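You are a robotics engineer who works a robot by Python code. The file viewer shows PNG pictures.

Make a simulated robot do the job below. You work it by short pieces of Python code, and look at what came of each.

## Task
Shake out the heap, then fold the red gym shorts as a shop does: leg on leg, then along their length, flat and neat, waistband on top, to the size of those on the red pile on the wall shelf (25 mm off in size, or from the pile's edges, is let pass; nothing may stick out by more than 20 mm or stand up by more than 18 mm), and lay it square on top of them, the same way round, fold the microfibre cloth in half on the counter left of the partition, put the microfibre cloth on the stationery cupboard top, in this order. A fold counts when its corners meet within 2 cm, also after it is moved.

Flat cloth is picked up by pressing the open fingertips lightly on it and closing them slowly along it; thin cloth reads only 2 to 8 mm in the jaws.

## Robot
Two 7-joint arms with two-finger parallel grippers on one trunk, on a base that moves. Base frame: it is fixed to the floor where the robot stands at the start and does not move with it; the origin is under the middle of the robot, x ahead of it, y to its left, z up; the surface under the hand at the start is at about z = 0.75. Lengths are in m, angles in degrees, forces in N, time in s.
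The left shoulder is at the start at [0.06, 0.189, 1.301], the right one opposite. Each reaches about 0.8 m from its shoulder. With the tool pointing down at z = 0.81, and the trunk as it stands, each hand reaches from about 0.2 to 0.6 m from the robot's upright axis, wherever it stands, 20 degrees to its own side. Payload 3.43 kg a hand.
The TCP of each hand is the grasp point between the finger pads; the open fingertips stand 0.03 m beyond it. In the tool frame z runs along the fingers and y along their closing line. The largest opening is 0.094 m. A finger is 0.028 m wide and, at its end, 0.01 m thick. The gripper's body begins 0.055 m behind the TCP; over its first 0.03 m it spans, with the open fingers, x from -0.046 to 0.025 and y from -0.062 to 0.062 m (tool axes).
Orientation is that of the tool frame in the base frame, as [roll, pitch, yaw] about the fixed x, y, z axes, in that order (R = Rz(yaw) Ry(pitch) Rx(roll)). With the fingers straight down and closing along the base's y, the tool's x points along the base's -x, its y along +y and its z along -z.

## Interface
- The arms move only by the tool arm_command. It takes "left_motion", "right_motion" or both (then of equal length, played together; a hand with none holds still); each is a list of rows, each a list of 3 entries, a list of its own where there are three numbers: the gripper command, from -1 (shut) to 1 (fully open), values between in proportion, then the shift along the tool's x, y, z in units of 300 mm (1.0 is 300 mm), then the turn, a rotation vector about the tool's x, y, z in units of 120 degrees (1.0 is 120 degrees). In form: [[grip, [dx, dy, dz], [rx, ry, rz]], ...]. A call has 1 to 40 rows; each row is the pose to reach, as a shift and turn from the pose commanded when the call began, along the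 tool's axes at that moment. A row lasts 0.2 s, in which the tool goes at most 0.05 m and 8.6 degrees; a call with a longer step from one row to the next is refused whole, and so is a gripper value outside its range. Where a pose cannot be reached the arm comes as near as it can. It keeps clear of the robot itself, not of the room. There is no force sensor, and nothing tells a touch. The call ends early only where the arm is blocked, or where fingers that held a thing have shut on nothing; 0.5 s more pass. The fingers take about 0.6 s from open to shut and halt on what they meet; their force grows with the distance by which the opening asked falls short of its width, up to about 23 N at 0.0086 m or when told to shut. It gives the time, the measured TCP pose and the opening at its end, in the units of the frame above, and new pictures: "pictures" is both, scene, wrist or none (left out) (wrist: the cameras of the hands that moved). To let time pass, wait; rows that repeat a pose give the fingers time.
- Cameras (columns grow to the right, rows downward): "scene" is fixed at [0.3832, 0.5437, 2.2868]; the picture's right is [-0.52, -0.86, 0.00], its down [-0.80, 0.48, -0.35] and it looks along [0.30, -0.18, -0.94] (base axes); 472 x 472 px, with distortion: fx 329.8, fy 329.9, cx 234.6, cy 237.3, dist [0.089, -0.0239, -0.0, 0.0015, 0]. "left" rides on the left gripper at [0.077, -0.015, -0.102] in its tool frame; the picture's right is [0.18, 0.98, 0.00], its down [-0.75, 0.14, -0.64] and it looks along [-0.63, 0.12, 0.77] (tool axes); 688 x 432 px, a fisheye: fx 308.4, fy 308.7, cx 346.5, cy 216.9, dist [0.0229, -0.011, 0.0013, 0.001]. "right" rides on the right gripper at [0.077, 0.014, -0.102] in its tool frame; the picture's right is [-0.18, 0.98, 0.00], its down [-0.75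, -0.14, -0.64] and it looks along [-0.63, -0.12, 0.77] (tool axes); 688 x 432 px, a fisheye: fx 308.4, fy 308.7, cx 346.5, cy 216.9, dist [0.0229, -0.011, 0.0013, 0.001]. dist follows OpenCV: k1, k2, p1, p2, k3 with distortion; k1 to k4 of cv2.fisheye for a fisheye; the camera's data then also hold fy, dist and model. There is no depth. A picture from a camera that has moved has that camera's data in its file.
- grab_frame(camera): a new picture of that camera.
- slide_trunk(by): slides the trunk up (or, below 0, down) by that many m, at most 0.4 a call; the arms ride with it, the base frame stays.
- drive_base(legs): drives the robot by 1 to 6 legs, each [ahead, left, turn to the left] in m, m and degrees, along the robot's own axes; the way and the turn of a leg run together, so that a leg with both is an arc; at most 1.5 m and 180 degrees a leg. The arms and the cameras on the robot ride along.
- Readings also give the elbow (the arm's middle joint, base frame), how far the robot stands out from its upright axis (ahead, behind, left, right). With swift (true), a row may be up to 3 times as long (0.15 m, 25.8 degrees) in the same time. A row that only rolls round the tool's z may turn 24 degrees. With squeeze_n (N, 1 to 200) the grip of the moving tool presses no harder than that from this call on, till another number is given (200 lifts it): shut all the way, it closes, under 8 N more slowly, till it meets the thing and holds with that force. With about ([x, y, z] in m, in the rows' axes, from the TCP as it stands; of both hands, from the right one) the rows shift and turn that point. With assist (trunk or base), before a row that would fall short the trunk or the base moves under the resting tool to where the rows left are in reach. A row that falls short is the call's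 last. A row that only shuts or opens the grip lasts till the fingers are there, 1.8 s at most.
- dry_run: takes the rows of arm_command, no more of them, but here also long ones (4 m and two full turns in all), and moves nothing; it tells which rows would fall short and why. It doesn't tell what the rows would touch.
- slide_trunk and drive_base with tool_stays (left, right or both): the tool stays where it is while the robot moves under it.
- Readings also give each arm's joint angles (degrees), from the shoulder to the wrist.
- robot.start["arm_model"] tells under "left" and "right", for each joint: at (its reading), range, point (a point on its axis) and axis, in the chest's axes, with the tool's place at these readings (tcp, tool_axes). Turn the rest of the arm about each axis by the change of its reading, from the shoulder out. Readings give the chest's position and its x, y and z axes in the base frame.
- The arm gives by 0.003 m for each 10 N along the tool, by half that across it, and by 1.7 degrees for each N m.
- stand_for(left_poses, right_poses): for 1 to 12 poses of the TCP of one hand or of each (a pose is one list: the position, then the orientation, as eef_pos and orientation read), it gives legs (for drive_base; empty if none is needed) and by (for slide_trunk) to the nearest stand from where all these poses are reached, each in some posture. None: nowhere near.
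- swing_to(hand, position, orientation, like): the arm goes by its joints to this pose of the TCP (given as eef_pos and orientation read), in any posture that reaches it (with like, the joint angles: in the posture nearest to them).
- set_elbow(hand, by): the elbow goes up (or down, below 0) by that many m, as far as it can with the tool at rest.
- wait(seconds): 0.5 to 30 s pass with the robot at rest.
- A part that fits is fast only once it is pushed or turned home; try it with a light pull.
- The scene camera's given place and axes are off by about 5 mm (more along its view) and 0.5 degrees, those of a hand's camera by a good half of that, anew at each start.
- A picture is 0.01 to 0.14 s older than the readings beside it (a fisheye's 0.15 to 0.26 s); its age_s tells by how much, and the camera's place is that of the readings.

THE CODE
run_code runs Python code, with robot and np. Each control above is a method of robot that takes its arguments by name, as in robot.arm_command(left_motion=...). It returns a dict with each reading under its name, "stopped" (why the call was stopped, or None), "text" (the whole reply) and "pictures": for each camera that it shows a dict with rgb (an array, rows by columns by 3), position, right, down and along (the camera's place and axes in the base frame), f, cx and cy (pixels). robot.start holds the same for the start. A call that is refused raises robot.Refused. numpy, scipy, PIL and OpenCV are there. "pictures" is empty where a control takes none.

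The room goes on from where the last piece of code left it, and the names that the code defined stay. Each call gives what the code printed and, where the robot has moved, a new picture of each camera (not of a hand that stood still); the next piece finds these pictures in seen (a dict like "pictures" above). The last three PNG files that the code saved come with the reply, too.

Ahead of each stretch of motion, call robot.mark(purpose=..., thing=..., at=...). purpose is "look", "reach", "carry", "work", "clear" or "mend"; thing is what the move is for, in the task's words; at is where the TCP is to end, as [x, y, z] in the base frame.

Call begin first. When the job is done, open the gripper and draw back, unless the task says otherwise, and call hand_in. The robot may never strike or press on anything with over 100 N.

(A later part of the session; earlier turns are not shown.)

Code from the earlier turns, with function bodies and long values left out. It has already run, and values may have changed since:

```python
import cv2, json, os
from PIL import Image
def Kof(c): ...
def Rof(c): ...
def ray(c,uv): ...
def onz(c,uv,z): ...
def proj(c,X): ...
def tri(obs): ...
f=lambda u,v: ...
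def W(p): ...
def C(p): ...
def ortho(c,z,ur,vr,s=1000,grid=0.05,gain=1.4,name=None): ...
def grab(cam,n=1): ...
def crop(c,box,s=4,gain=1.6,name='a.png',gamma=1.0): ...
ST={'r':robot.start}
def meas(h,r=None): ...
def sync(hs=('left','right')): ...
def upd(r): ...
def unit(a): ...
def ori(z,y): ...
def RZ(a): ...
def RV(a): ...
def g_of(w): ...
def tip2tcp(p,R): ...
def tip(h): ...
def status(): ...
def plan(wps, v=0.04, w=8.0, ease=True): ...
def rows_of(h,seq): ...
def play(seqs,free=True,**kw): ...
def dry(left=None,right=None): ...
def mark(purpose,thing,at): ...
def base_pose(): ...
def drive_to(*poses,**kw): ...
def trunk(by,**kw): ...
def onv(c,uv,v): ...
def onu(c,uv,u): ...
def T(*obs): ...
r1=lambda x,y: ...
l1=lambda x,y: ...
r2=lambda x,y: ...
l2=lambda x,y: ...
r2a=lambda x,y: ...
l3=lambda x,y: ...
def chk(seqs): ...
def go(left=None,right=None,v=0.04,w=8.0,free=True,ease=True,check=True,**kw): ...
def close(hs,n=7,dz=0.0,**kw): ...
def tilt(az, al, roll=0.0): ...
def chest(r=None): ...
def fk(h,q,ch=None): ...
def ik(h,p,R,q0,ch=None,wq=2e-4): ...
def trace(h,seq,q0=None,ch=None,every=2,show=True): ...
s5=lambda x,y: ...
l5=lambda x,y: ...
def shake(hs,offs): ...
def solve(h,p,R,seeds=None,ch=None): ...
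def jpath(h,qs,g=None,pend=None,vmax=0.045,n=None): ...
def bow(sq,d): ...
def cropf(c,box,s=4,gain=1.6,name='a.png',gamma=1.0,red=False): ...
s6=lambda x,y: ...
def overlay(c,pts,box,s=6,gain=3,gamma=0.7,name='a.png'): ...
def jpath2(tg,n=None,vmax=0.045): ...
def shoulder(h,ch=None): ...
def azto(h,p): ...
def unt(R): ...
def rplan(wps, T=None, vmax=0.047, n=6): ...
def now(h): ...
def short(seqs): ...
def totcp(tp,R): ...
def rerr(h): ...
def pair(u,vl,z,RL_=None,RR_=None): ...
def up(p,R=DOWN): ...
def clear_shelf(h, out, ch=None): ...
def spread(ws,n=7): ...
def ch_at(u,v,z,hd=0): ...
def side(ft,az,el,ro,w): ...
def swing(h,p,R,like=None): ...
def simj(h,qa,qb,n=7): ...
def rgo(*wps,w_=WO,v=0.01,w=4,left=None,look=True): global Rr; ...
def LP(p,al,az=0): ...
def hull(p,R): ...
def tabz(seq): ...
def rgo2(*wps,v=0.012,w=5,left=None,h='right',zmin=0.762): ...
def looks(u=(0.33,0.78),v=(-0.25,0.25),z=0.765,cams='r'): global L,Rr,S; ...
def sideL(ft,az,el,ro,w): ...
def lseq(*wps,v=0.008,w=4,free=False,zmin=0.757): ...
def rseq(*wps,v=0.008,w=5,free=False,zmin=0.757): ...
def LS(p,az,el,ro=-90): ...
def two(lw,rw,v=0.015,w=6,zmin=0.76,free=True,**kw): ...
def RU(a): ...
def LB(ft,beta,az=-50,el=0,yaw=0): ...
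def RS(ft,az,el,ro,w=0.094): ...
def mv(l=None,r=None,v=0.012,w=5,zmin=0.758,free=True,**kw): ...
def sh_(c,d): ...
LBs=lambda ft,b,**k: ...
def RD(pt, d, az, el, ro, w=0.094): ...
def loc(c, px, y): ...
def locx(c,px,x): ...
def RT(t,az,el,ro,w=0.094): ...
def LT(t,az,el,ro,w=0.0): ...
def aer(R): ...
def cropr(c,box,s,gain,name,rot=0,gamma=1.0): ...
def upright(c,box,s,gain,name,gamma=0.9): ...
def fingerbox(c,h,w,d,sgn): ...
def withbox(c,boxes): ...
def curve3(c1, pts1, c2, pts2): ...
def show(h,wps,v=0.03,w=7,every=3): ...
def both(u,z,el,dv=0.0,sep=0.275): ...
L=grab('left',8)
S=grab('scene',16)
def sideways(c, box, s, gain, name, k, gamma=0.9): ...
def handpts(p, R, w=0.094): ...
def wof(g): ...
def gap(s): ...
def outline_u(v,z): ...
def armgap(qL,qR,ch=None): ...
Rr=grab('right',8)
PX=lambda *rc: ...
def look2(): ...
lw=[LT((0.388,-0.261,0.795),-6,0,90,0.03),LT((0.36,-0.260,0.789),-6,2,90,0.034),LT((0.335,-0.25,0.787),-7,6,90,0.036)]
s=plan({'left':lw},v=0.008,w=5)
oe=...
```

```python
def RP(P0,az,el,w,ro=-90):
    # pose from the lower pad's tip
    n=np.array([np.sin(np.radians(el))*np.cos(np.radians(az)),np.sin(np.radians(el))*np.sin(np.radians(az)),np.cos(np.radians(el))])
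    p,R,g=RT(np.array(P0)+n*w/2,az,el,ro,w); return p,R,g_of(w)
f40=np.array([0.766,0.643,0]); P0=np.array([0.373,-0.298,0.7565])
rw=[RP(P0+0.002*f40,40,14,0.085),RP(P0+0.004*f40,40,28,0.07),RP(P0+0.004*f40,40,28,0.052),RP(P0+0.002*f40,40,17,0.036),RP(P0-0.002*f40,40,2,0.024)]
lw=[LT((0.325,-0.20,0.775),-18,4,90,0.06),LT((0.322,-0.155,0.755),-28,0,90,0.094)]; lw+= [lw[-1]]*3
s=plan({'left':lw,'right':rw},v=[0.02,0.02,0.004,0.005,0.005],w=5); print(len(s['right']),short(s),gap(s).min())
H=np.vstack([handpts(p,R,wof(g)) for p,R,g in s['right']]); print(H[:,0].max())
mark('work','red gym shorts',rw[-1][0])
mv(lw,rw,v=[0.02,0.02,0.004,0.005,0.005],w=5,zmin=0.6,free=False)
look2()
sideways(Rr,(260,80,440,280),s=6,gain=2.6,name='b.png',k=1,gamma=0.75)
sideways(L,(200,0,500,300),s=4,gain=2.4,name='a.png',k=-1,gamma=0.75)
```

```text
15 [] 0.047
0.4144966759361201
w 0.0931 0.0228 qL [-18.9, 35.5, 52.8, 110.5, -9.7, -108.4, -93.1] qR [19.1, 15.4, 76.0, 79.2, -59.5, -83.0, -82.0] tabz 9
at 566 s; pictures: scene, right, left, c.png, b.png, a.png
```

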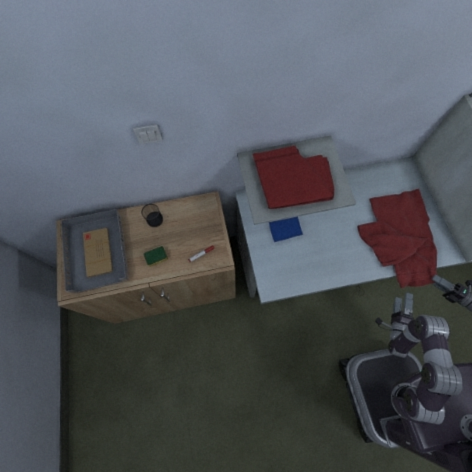

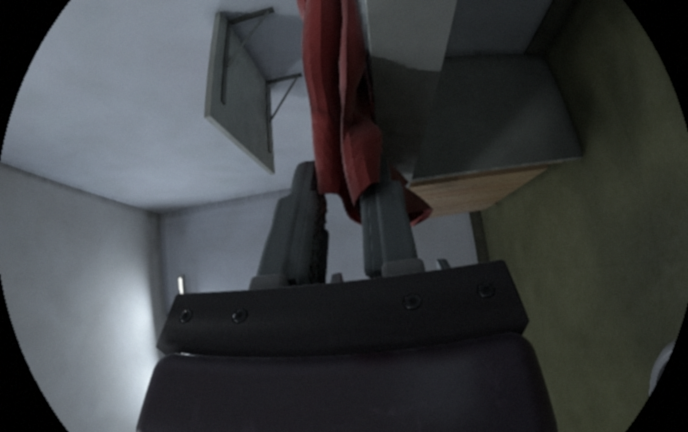

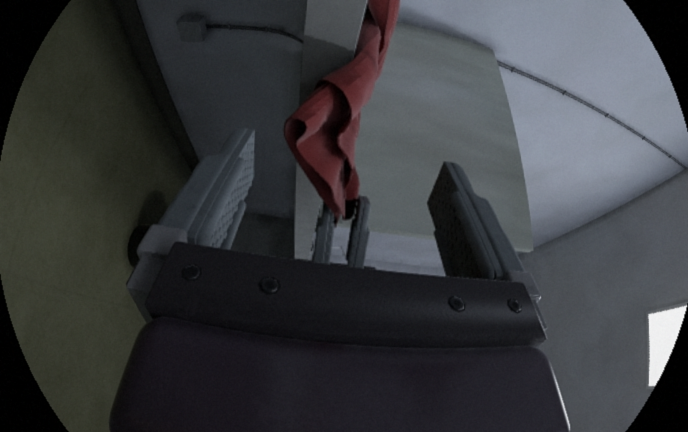

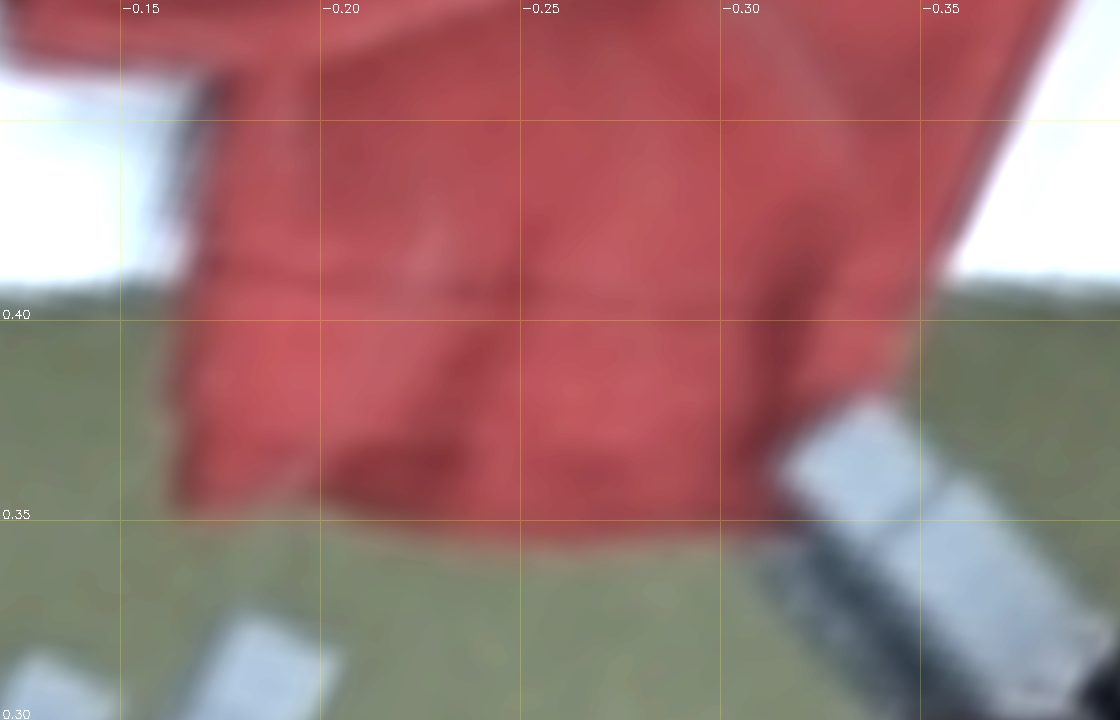

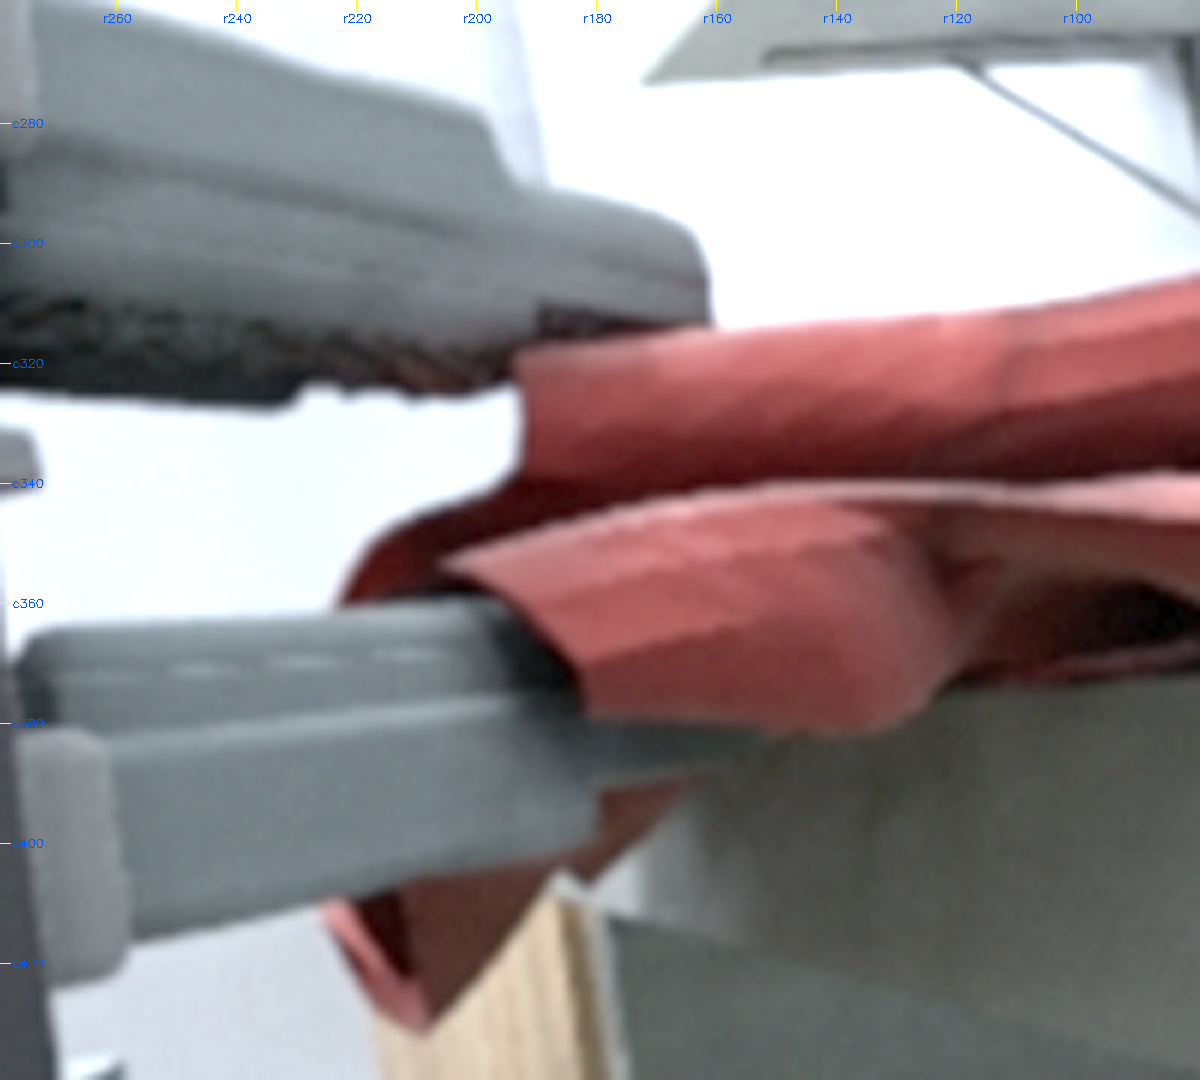

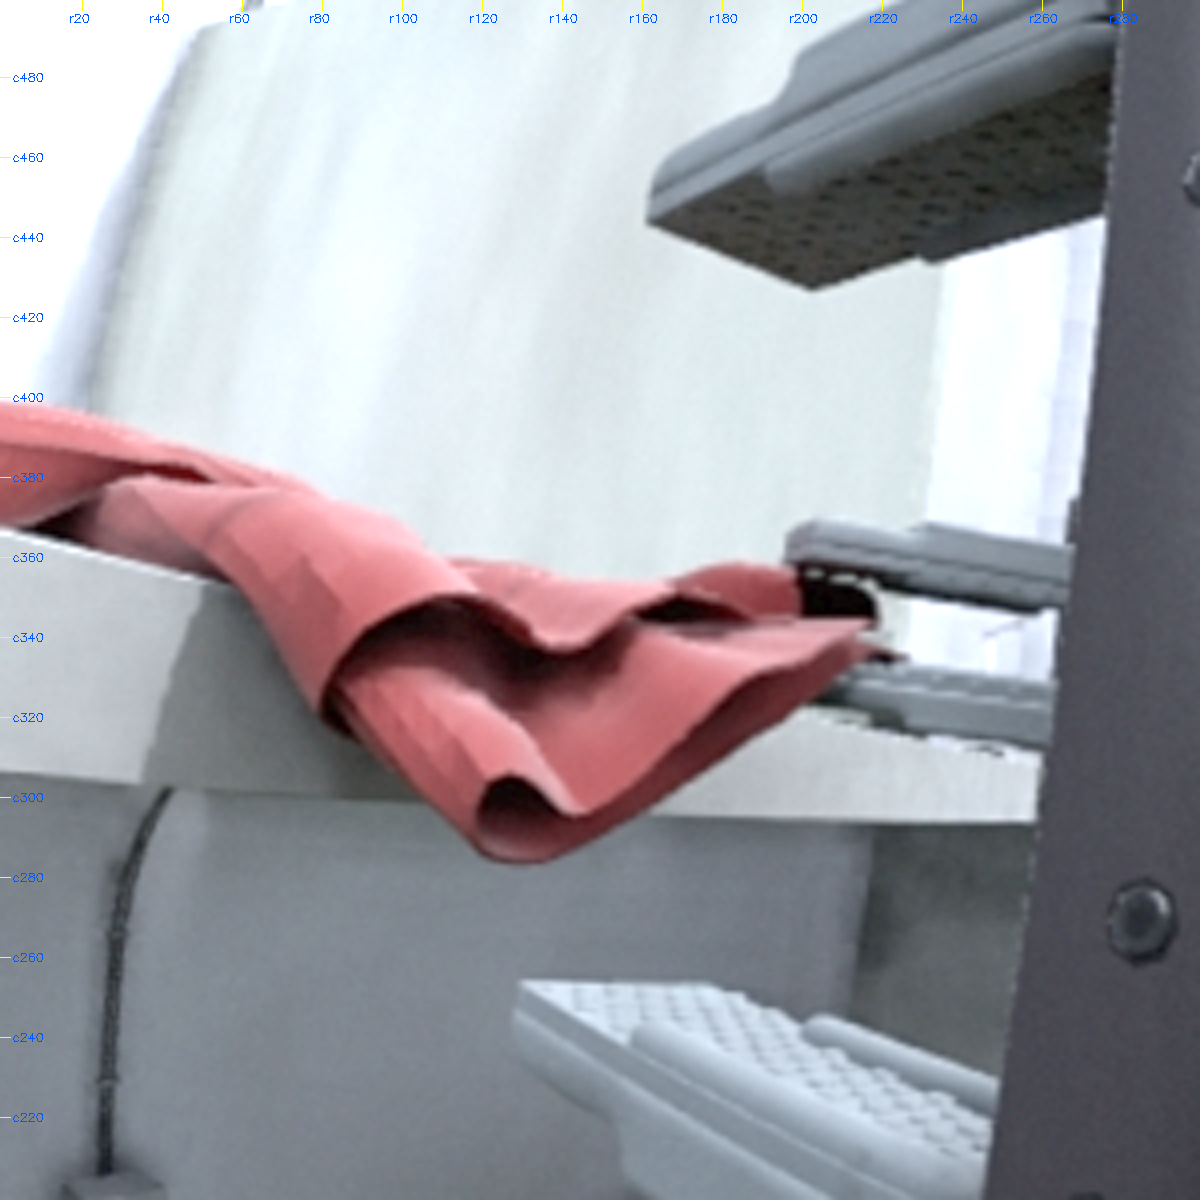

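```python
r=close(['right'],n=4); print(r['right_grip_width'])
look2()
sideways(Rr,(280,100,420,260),s=7,gain=2.6,name='b.png',k=1,gamma=0.75)
sideways(L,(260,0,420,260),s=5,gain=2.4,name='a.png',k=-1,gamma=0.75)
print('Lcam',C(L['position']).round(3))
for v in (-0.16,-0.17,-0.18): print(v,onv(L,PX((125,285),(119,296),(127,305),(145,297),(80,322),(88,314),(95,342),(115,350),(55,368)),v).round(3).tolist())
print(T((Rr,(431,209)),(L,(284,130))),T((Rr,(407,181)),(L,(314,88))))
```

```text
0.008
Lcam [ 0.242 -0.026  0.742]
-0.16 [[0.346, -0.16, 0.72], [0.351, -0.16, 0.726], [0.346, -0.16, 0.731], [0.334, -0.16, 0.729], [0.385, -0.16, 0.735], [0.377, -0.16, 0.732], [0.375, -0.16, 0.749], [0.36, -0.16, 0.755], [0.419, -0.16, 0.763]]
-0.17 [[0.353, -0.17, 0.719], [0.359, -0.17, 0.724], [0.354, -0.17, 0.731], [0.341, -0.17, 0.728], [0.396, -0.17, 0.735], [0.387, -0.17, 0.731], [0.385, -0.17, 0.749], [0.369, -0.17, 0.756], [0.432, -0.17, 0.764]]
-0.18 [[0.361, -0.18, 0.717], [0.367, -0.18, 0.723], [0.362, -0.18, 0.73], [0.347, -0.18, 0.727], [0.406, -0.18, 0.735], [0.397, -0.18, 0.73], [0.395, -0.18, 0.75], [0.378, -0.18, 0.757], [0.445, -0.18, 0.766]]
(array([ 0.3634, -0.19  ,  0.7133]), [0.0028, 0.0028]) (array([ 0.3936, -0.1772,  0.7275]), [0.003, 0.003])
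at 572 s; pictures: scene, right, c.png, b.png, a.png
```

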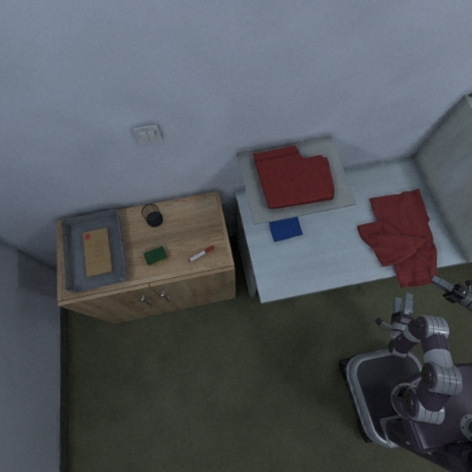

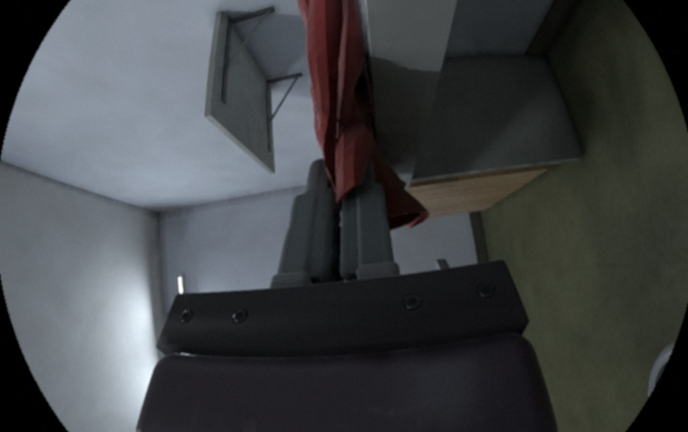

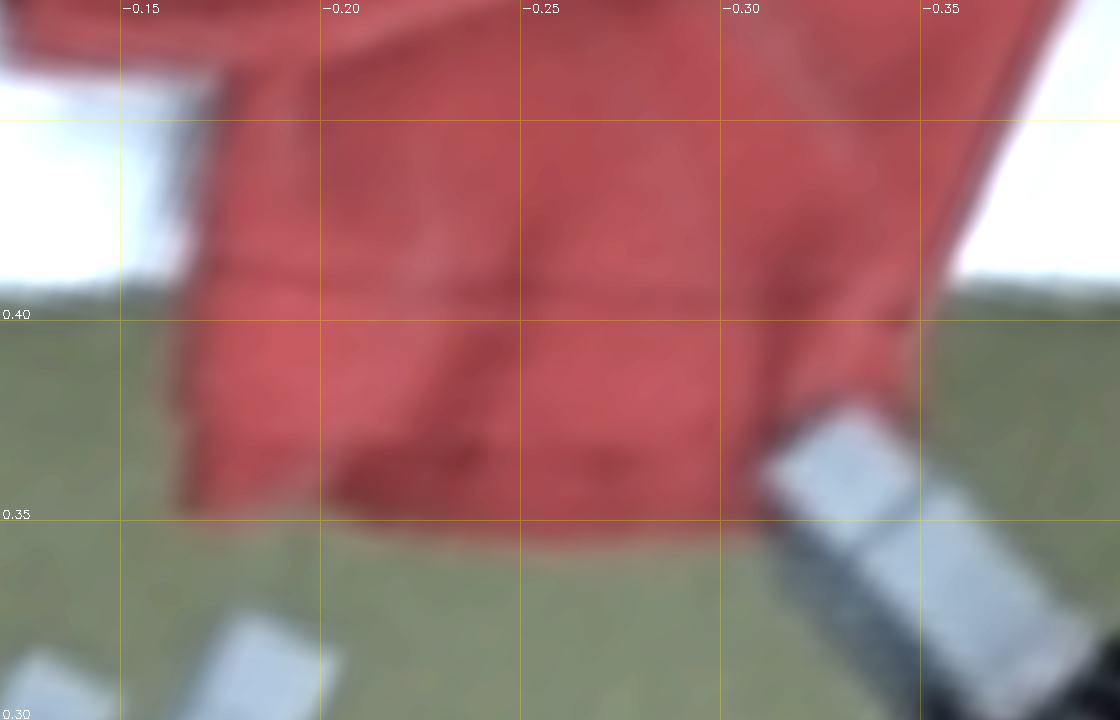

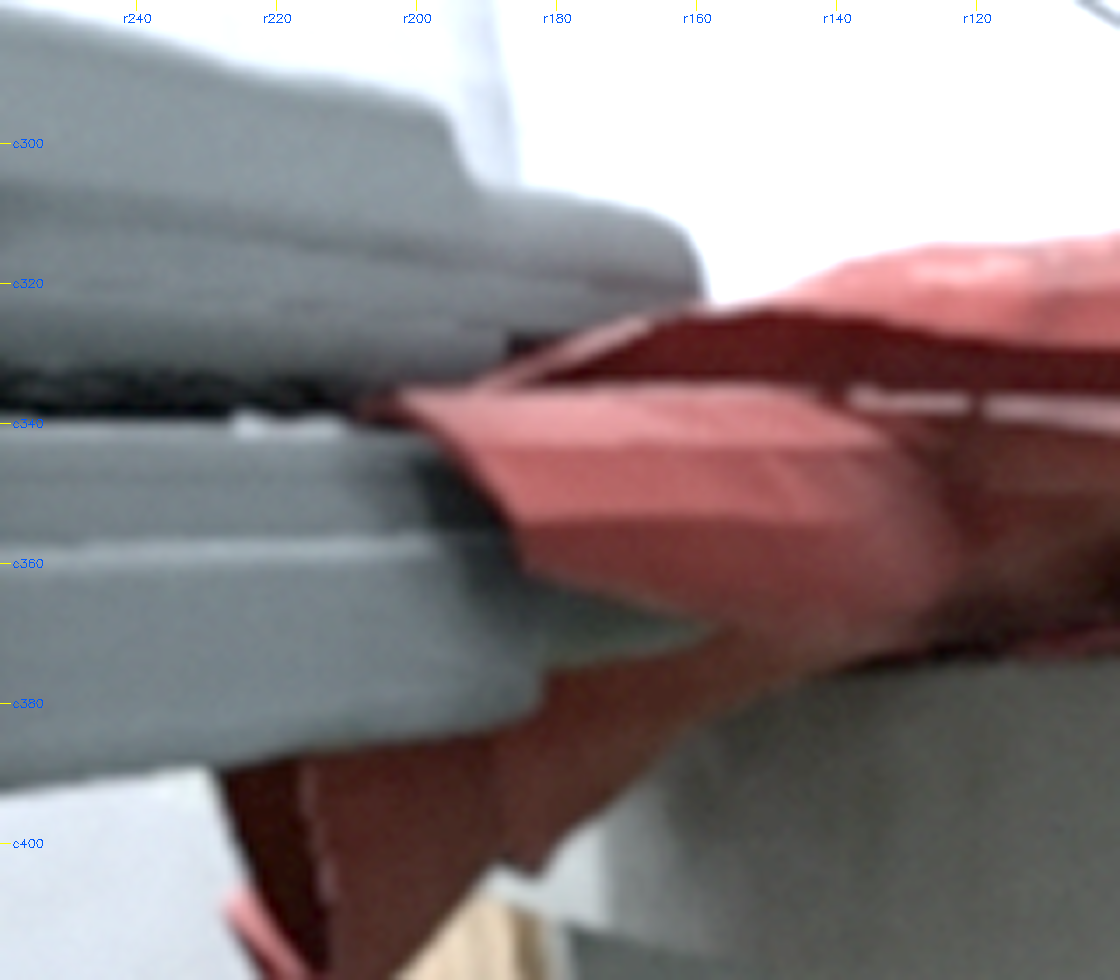

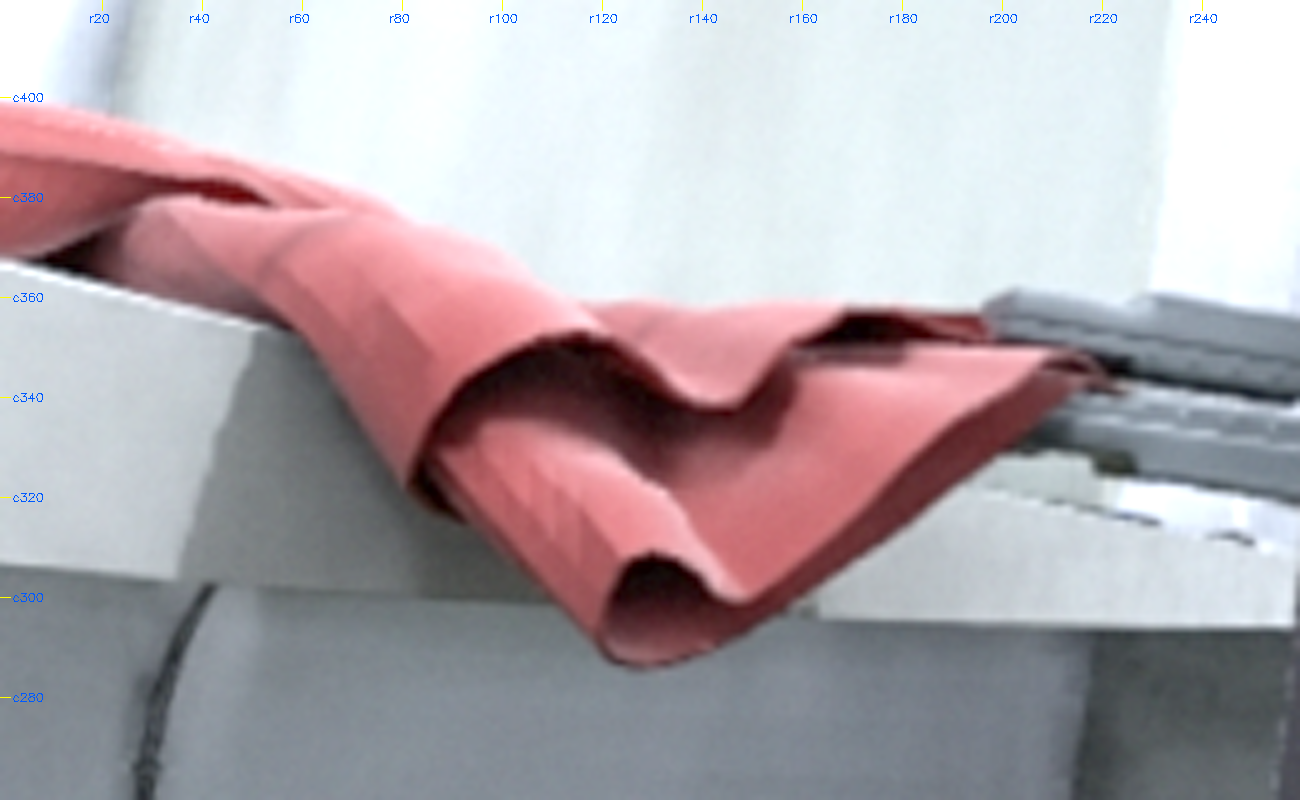

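```python
import os,glob
pics={k:v for k,v in list(globals().items()) if isinstance(v,dict) and 'rgb' in v and 'position' in v}
for k,v in pics.items(): print(k,v['rgb'].shape,C(v['position']).round(2))
print([ (f,os.path.getsize(f)) for f in glob.glob('*.png')])
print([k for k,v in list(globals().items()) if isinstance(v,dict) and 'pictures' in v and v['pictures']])
print(ST['r']['right_grip_width'])
```

```text
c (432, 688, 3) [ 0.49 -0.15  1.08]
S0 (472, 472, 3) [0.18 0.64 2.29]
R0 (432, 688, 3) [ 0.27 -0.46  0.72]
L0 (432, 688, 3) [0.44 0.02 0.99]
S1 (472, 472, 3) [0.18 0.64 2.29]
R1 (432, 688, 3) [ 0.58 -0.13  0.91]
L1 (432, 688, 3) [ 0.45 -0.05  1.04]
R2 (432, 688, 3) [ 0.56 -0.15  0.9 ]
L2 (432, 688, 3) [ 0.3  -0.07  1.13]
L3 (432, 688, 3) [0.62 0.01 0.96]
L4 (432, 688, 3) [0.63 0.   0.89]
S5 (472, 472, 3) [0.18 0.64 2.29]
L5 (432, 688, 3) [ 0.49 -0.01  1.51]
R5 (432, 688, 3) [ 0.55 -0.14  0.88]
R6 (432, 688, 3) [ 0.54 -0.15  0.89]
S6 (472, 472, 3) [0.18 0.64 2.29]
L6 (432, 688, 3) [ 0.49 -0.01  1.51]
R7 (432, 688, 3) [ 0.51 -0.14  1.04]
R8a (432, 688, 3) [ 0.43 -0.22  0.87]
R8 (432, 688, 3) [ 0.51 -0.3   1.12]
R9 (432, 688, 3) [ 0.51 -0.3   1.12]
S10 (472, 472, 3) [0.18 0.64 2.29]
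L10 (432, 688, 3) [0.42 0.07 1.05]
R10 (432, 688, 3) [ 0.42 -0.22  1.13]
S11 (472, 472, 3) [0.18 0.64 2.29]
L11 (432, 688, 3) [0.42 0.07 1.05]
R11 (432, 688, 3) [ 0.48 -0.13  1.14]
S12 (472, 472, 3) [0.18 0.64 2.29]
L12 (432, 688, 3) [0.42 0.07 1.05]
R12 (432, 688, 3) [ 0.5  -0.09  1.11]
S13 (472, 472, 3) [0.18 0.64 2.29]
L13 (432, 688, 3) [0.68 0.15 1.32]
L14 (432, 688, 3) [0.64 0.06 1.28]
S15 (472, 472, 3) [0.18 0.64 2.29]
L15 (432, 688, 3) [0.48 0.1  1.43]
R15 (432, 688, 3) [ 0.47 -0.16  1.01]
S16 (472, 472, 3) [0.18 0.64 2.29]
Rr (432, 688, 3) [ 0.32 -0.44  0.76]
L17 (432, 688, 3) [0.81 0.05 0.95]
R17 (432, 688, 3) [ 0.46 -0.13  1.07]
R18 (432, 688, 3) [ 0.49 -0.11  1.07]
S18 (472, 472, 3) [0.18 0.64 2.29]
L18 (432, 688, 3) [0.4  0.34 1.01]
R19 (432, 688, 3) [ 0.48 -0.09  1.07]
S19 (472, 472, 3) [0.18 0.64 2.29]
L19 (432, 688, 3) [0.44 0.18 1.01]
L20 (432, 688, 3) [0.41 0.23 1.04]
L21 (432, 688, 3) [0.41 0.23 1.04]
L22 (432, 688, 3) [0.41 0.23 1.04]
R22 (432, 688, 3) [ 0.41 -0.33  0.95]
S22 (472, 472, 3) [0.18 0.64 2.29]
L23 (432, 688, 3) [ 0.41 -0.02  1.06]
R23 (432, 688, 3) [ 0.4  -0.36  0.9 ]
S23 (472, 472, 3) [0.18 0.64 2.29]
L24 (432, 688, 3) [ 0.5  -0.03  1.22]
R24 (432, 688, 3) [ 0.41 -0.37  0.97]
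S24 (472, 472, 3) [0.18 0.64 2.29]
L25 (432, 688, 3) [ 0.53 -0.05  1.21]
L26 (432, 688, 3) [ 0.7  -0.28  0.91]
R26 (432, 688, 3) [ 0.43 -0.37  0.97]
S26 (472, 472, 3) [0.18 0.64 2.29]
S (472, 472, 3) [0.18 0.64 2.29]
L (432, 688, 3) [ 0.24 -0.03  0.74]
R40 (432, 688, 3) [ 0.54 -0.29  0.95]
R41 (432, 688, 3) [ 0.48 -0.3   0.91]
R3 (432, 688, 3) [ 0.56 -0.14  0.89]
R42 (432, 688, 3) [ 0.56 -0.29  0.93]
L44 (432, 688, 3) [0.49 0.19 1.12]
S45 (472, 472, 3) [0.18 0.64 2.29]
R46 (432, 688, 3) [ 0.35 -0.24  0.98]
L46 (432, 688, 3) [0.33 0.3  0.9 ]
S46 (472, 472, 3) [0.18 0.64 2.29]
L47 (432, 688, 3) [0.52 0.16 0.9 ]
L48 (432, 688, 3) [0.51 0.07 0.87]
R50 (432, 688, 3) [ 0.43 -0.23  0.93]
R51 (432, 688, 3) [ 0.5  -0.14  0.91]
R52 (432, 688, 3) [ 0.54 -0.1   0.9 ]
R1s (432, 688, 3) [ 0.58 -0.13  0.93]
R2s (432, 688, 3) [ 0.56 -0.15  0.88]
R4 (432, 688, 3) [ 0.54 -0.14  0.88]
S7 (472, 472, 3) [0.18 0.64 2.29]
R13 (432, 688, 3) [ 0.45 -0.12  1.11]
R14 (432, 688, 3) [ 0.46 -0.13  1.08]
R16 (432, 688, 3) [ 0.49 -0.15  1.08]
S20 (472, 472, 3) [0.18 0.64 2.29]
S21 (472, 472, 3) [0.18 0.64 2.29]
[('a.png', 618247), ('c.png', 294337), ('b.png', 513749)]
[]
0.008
at 572 s; pictures: none, as the robot has not moved
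```

```python
def sheet(names,name,cols=3,gain=1.9,sc=0.75):
    ims=[]
    for k in names:
        a=np.clip(pics[k]['rgb'].astype(np.float32)*gain,0,255).astype(np.uint8); a=cv2.resize(a,(int(688*sc),int(432*sc)),interpolation=cv2.INTER_AREA).copy(); cv2.putText(a,k,(5,20),0,.7,(255,255,0),2); ims.append(a)
    while len(ims)%cols: ims.append(np.zeros_like(ims[0]))
    Image.fromarray(np.vstack([np.hstack(ims[i:i+cols]) for i in range(0,len(ims),cols)])).save(name)
sheet(['L18','R18','L19','R19','L20','L22','R22','L23','R23','L24','R24','L25'],'a.png')
sheet(['L26','R26','R40','R41','R42','L44','R46','L46','L47','L48','R50','R51'],'b.png')
ims=[]
for k in ['S20','S22','S23','S24','S26','S45','S46','S19']:
    o=ortho(pics[k],0.76,(0.3,0.95),(-0.5,0.3),s=600,gain=1.8,grid=None); cv2.putText(o,k,(5,20),0,.7,(255,255,0),2); ims.append(cv2.resize(o,(480,390)))
ims.append(np.zeros_like(ims[0])); Image.fromarray(np.vstack([np.hstack(ims[i:i+3]) for i in range(0,9,3)])).save('c.png')
```

```text
at 572 s; pictures: a.png, b.png, c.png
```

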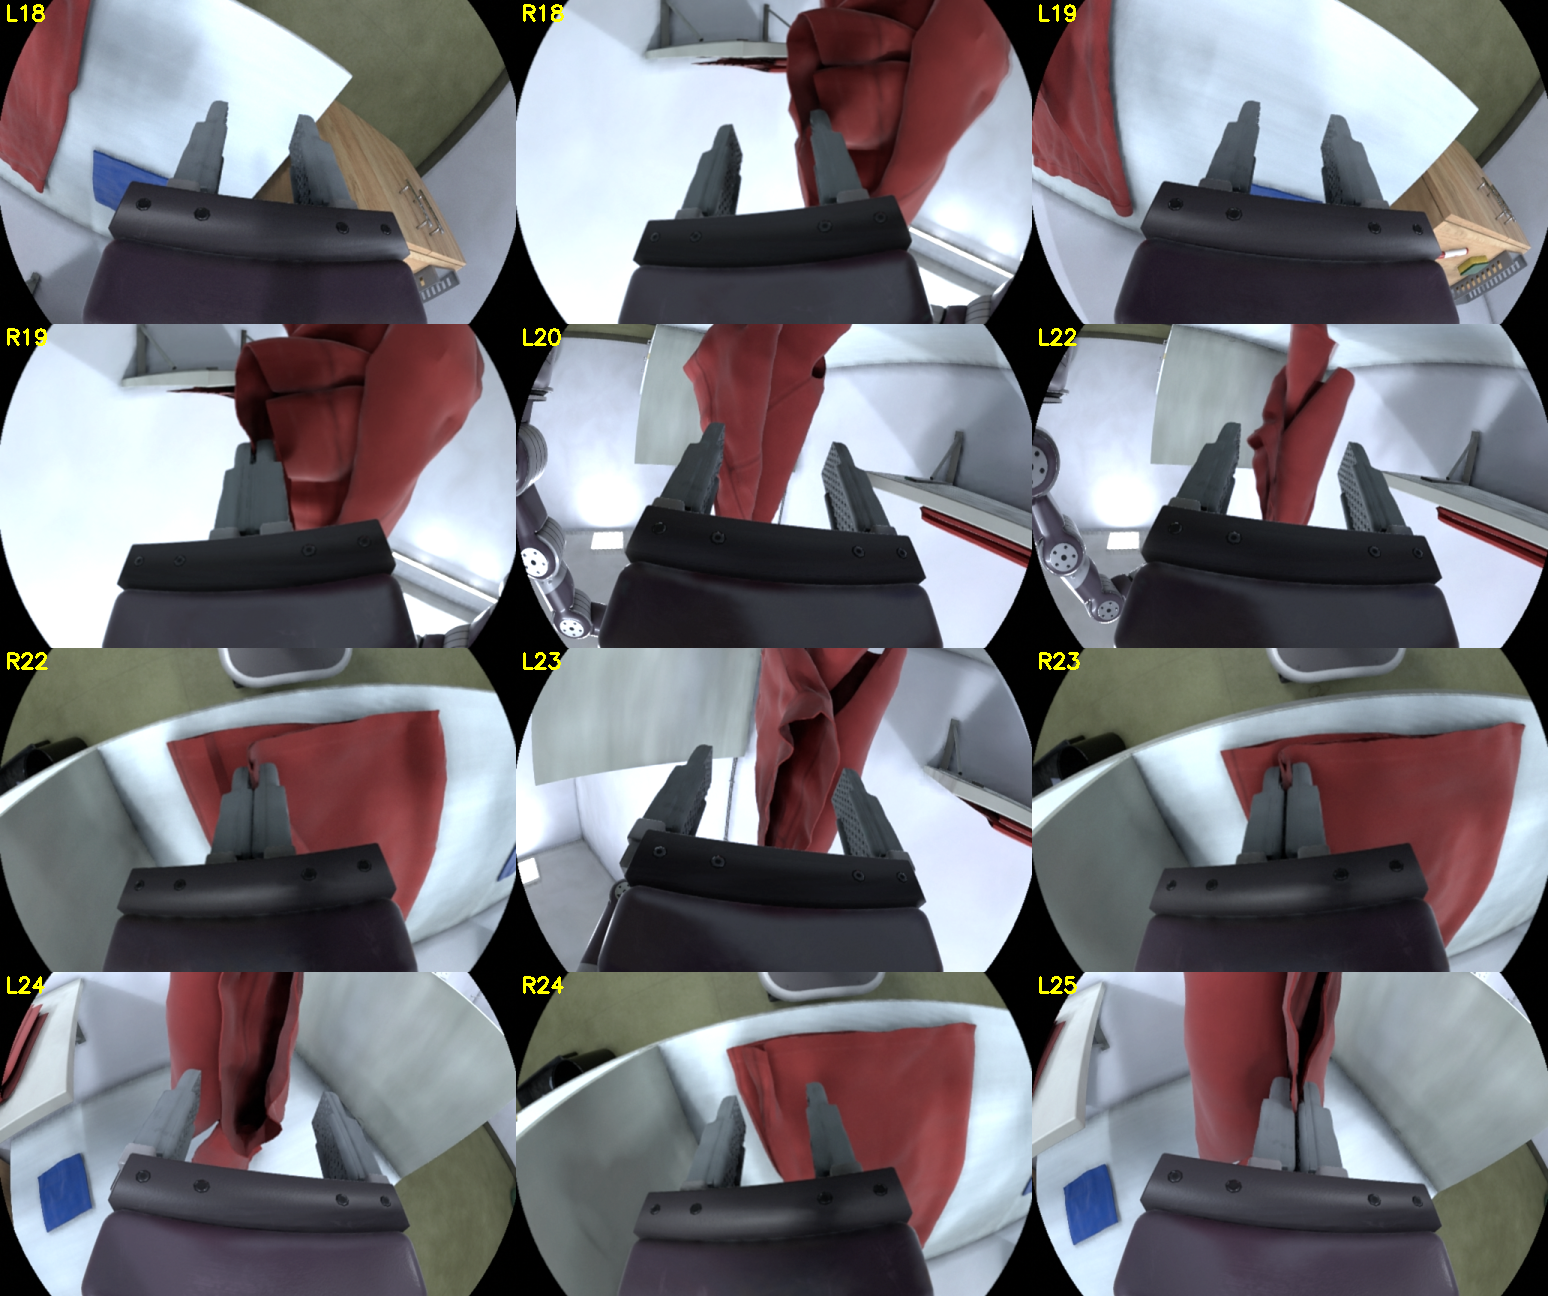

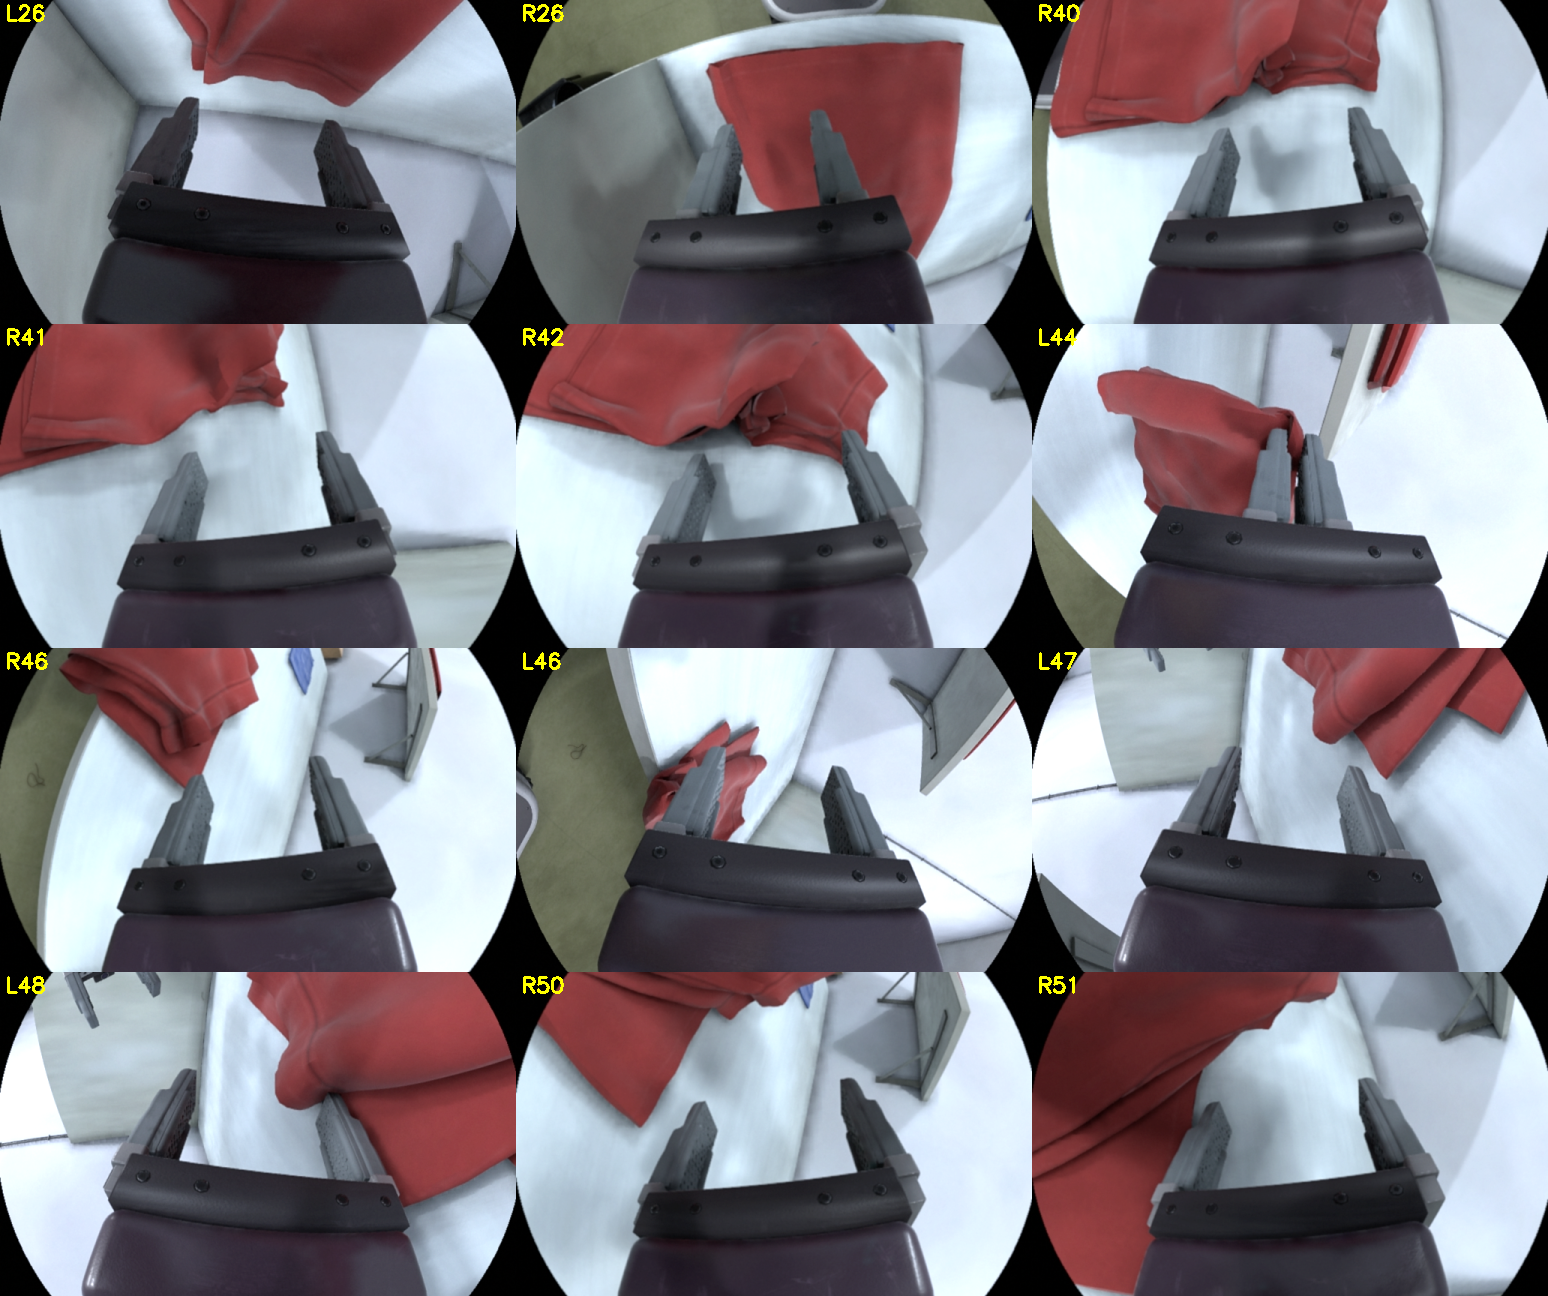

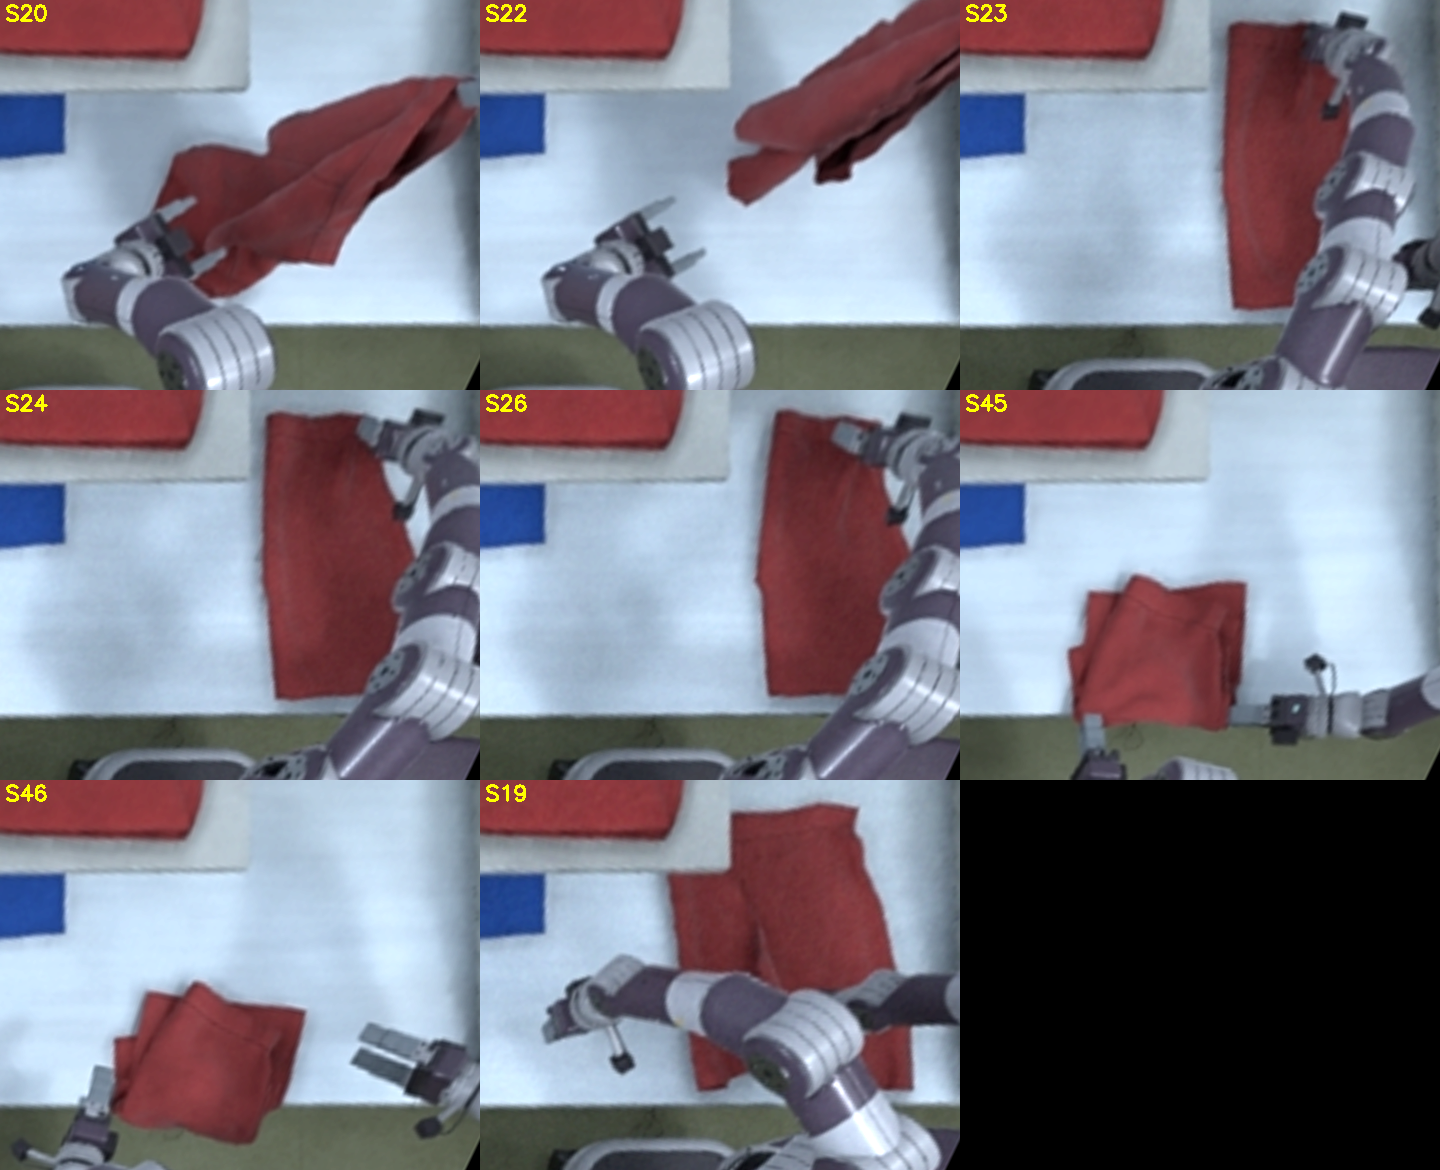

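```python
a=ortho(pics['S19'],0.76,(0.78,0.96),(-0.36,-0.05),s=2500,gain=2.2); b_=ortho(pics['S24'],0.765,(0.78,0.96),(-0.36,-0.05),s=2500,gain=2.2)
Image.fromarray(np.vstack([a,b_])).save('c.png')
cropf(pics['L26'],(200,0,560,180),s=4,gain=2.2,name='a.png')
cropf(pics['L24'],(220,0,480,280),s=4,gain=2.4,name='b.png')
```

```text
at 572 s; pictures: c.png, a.png, b.png
```

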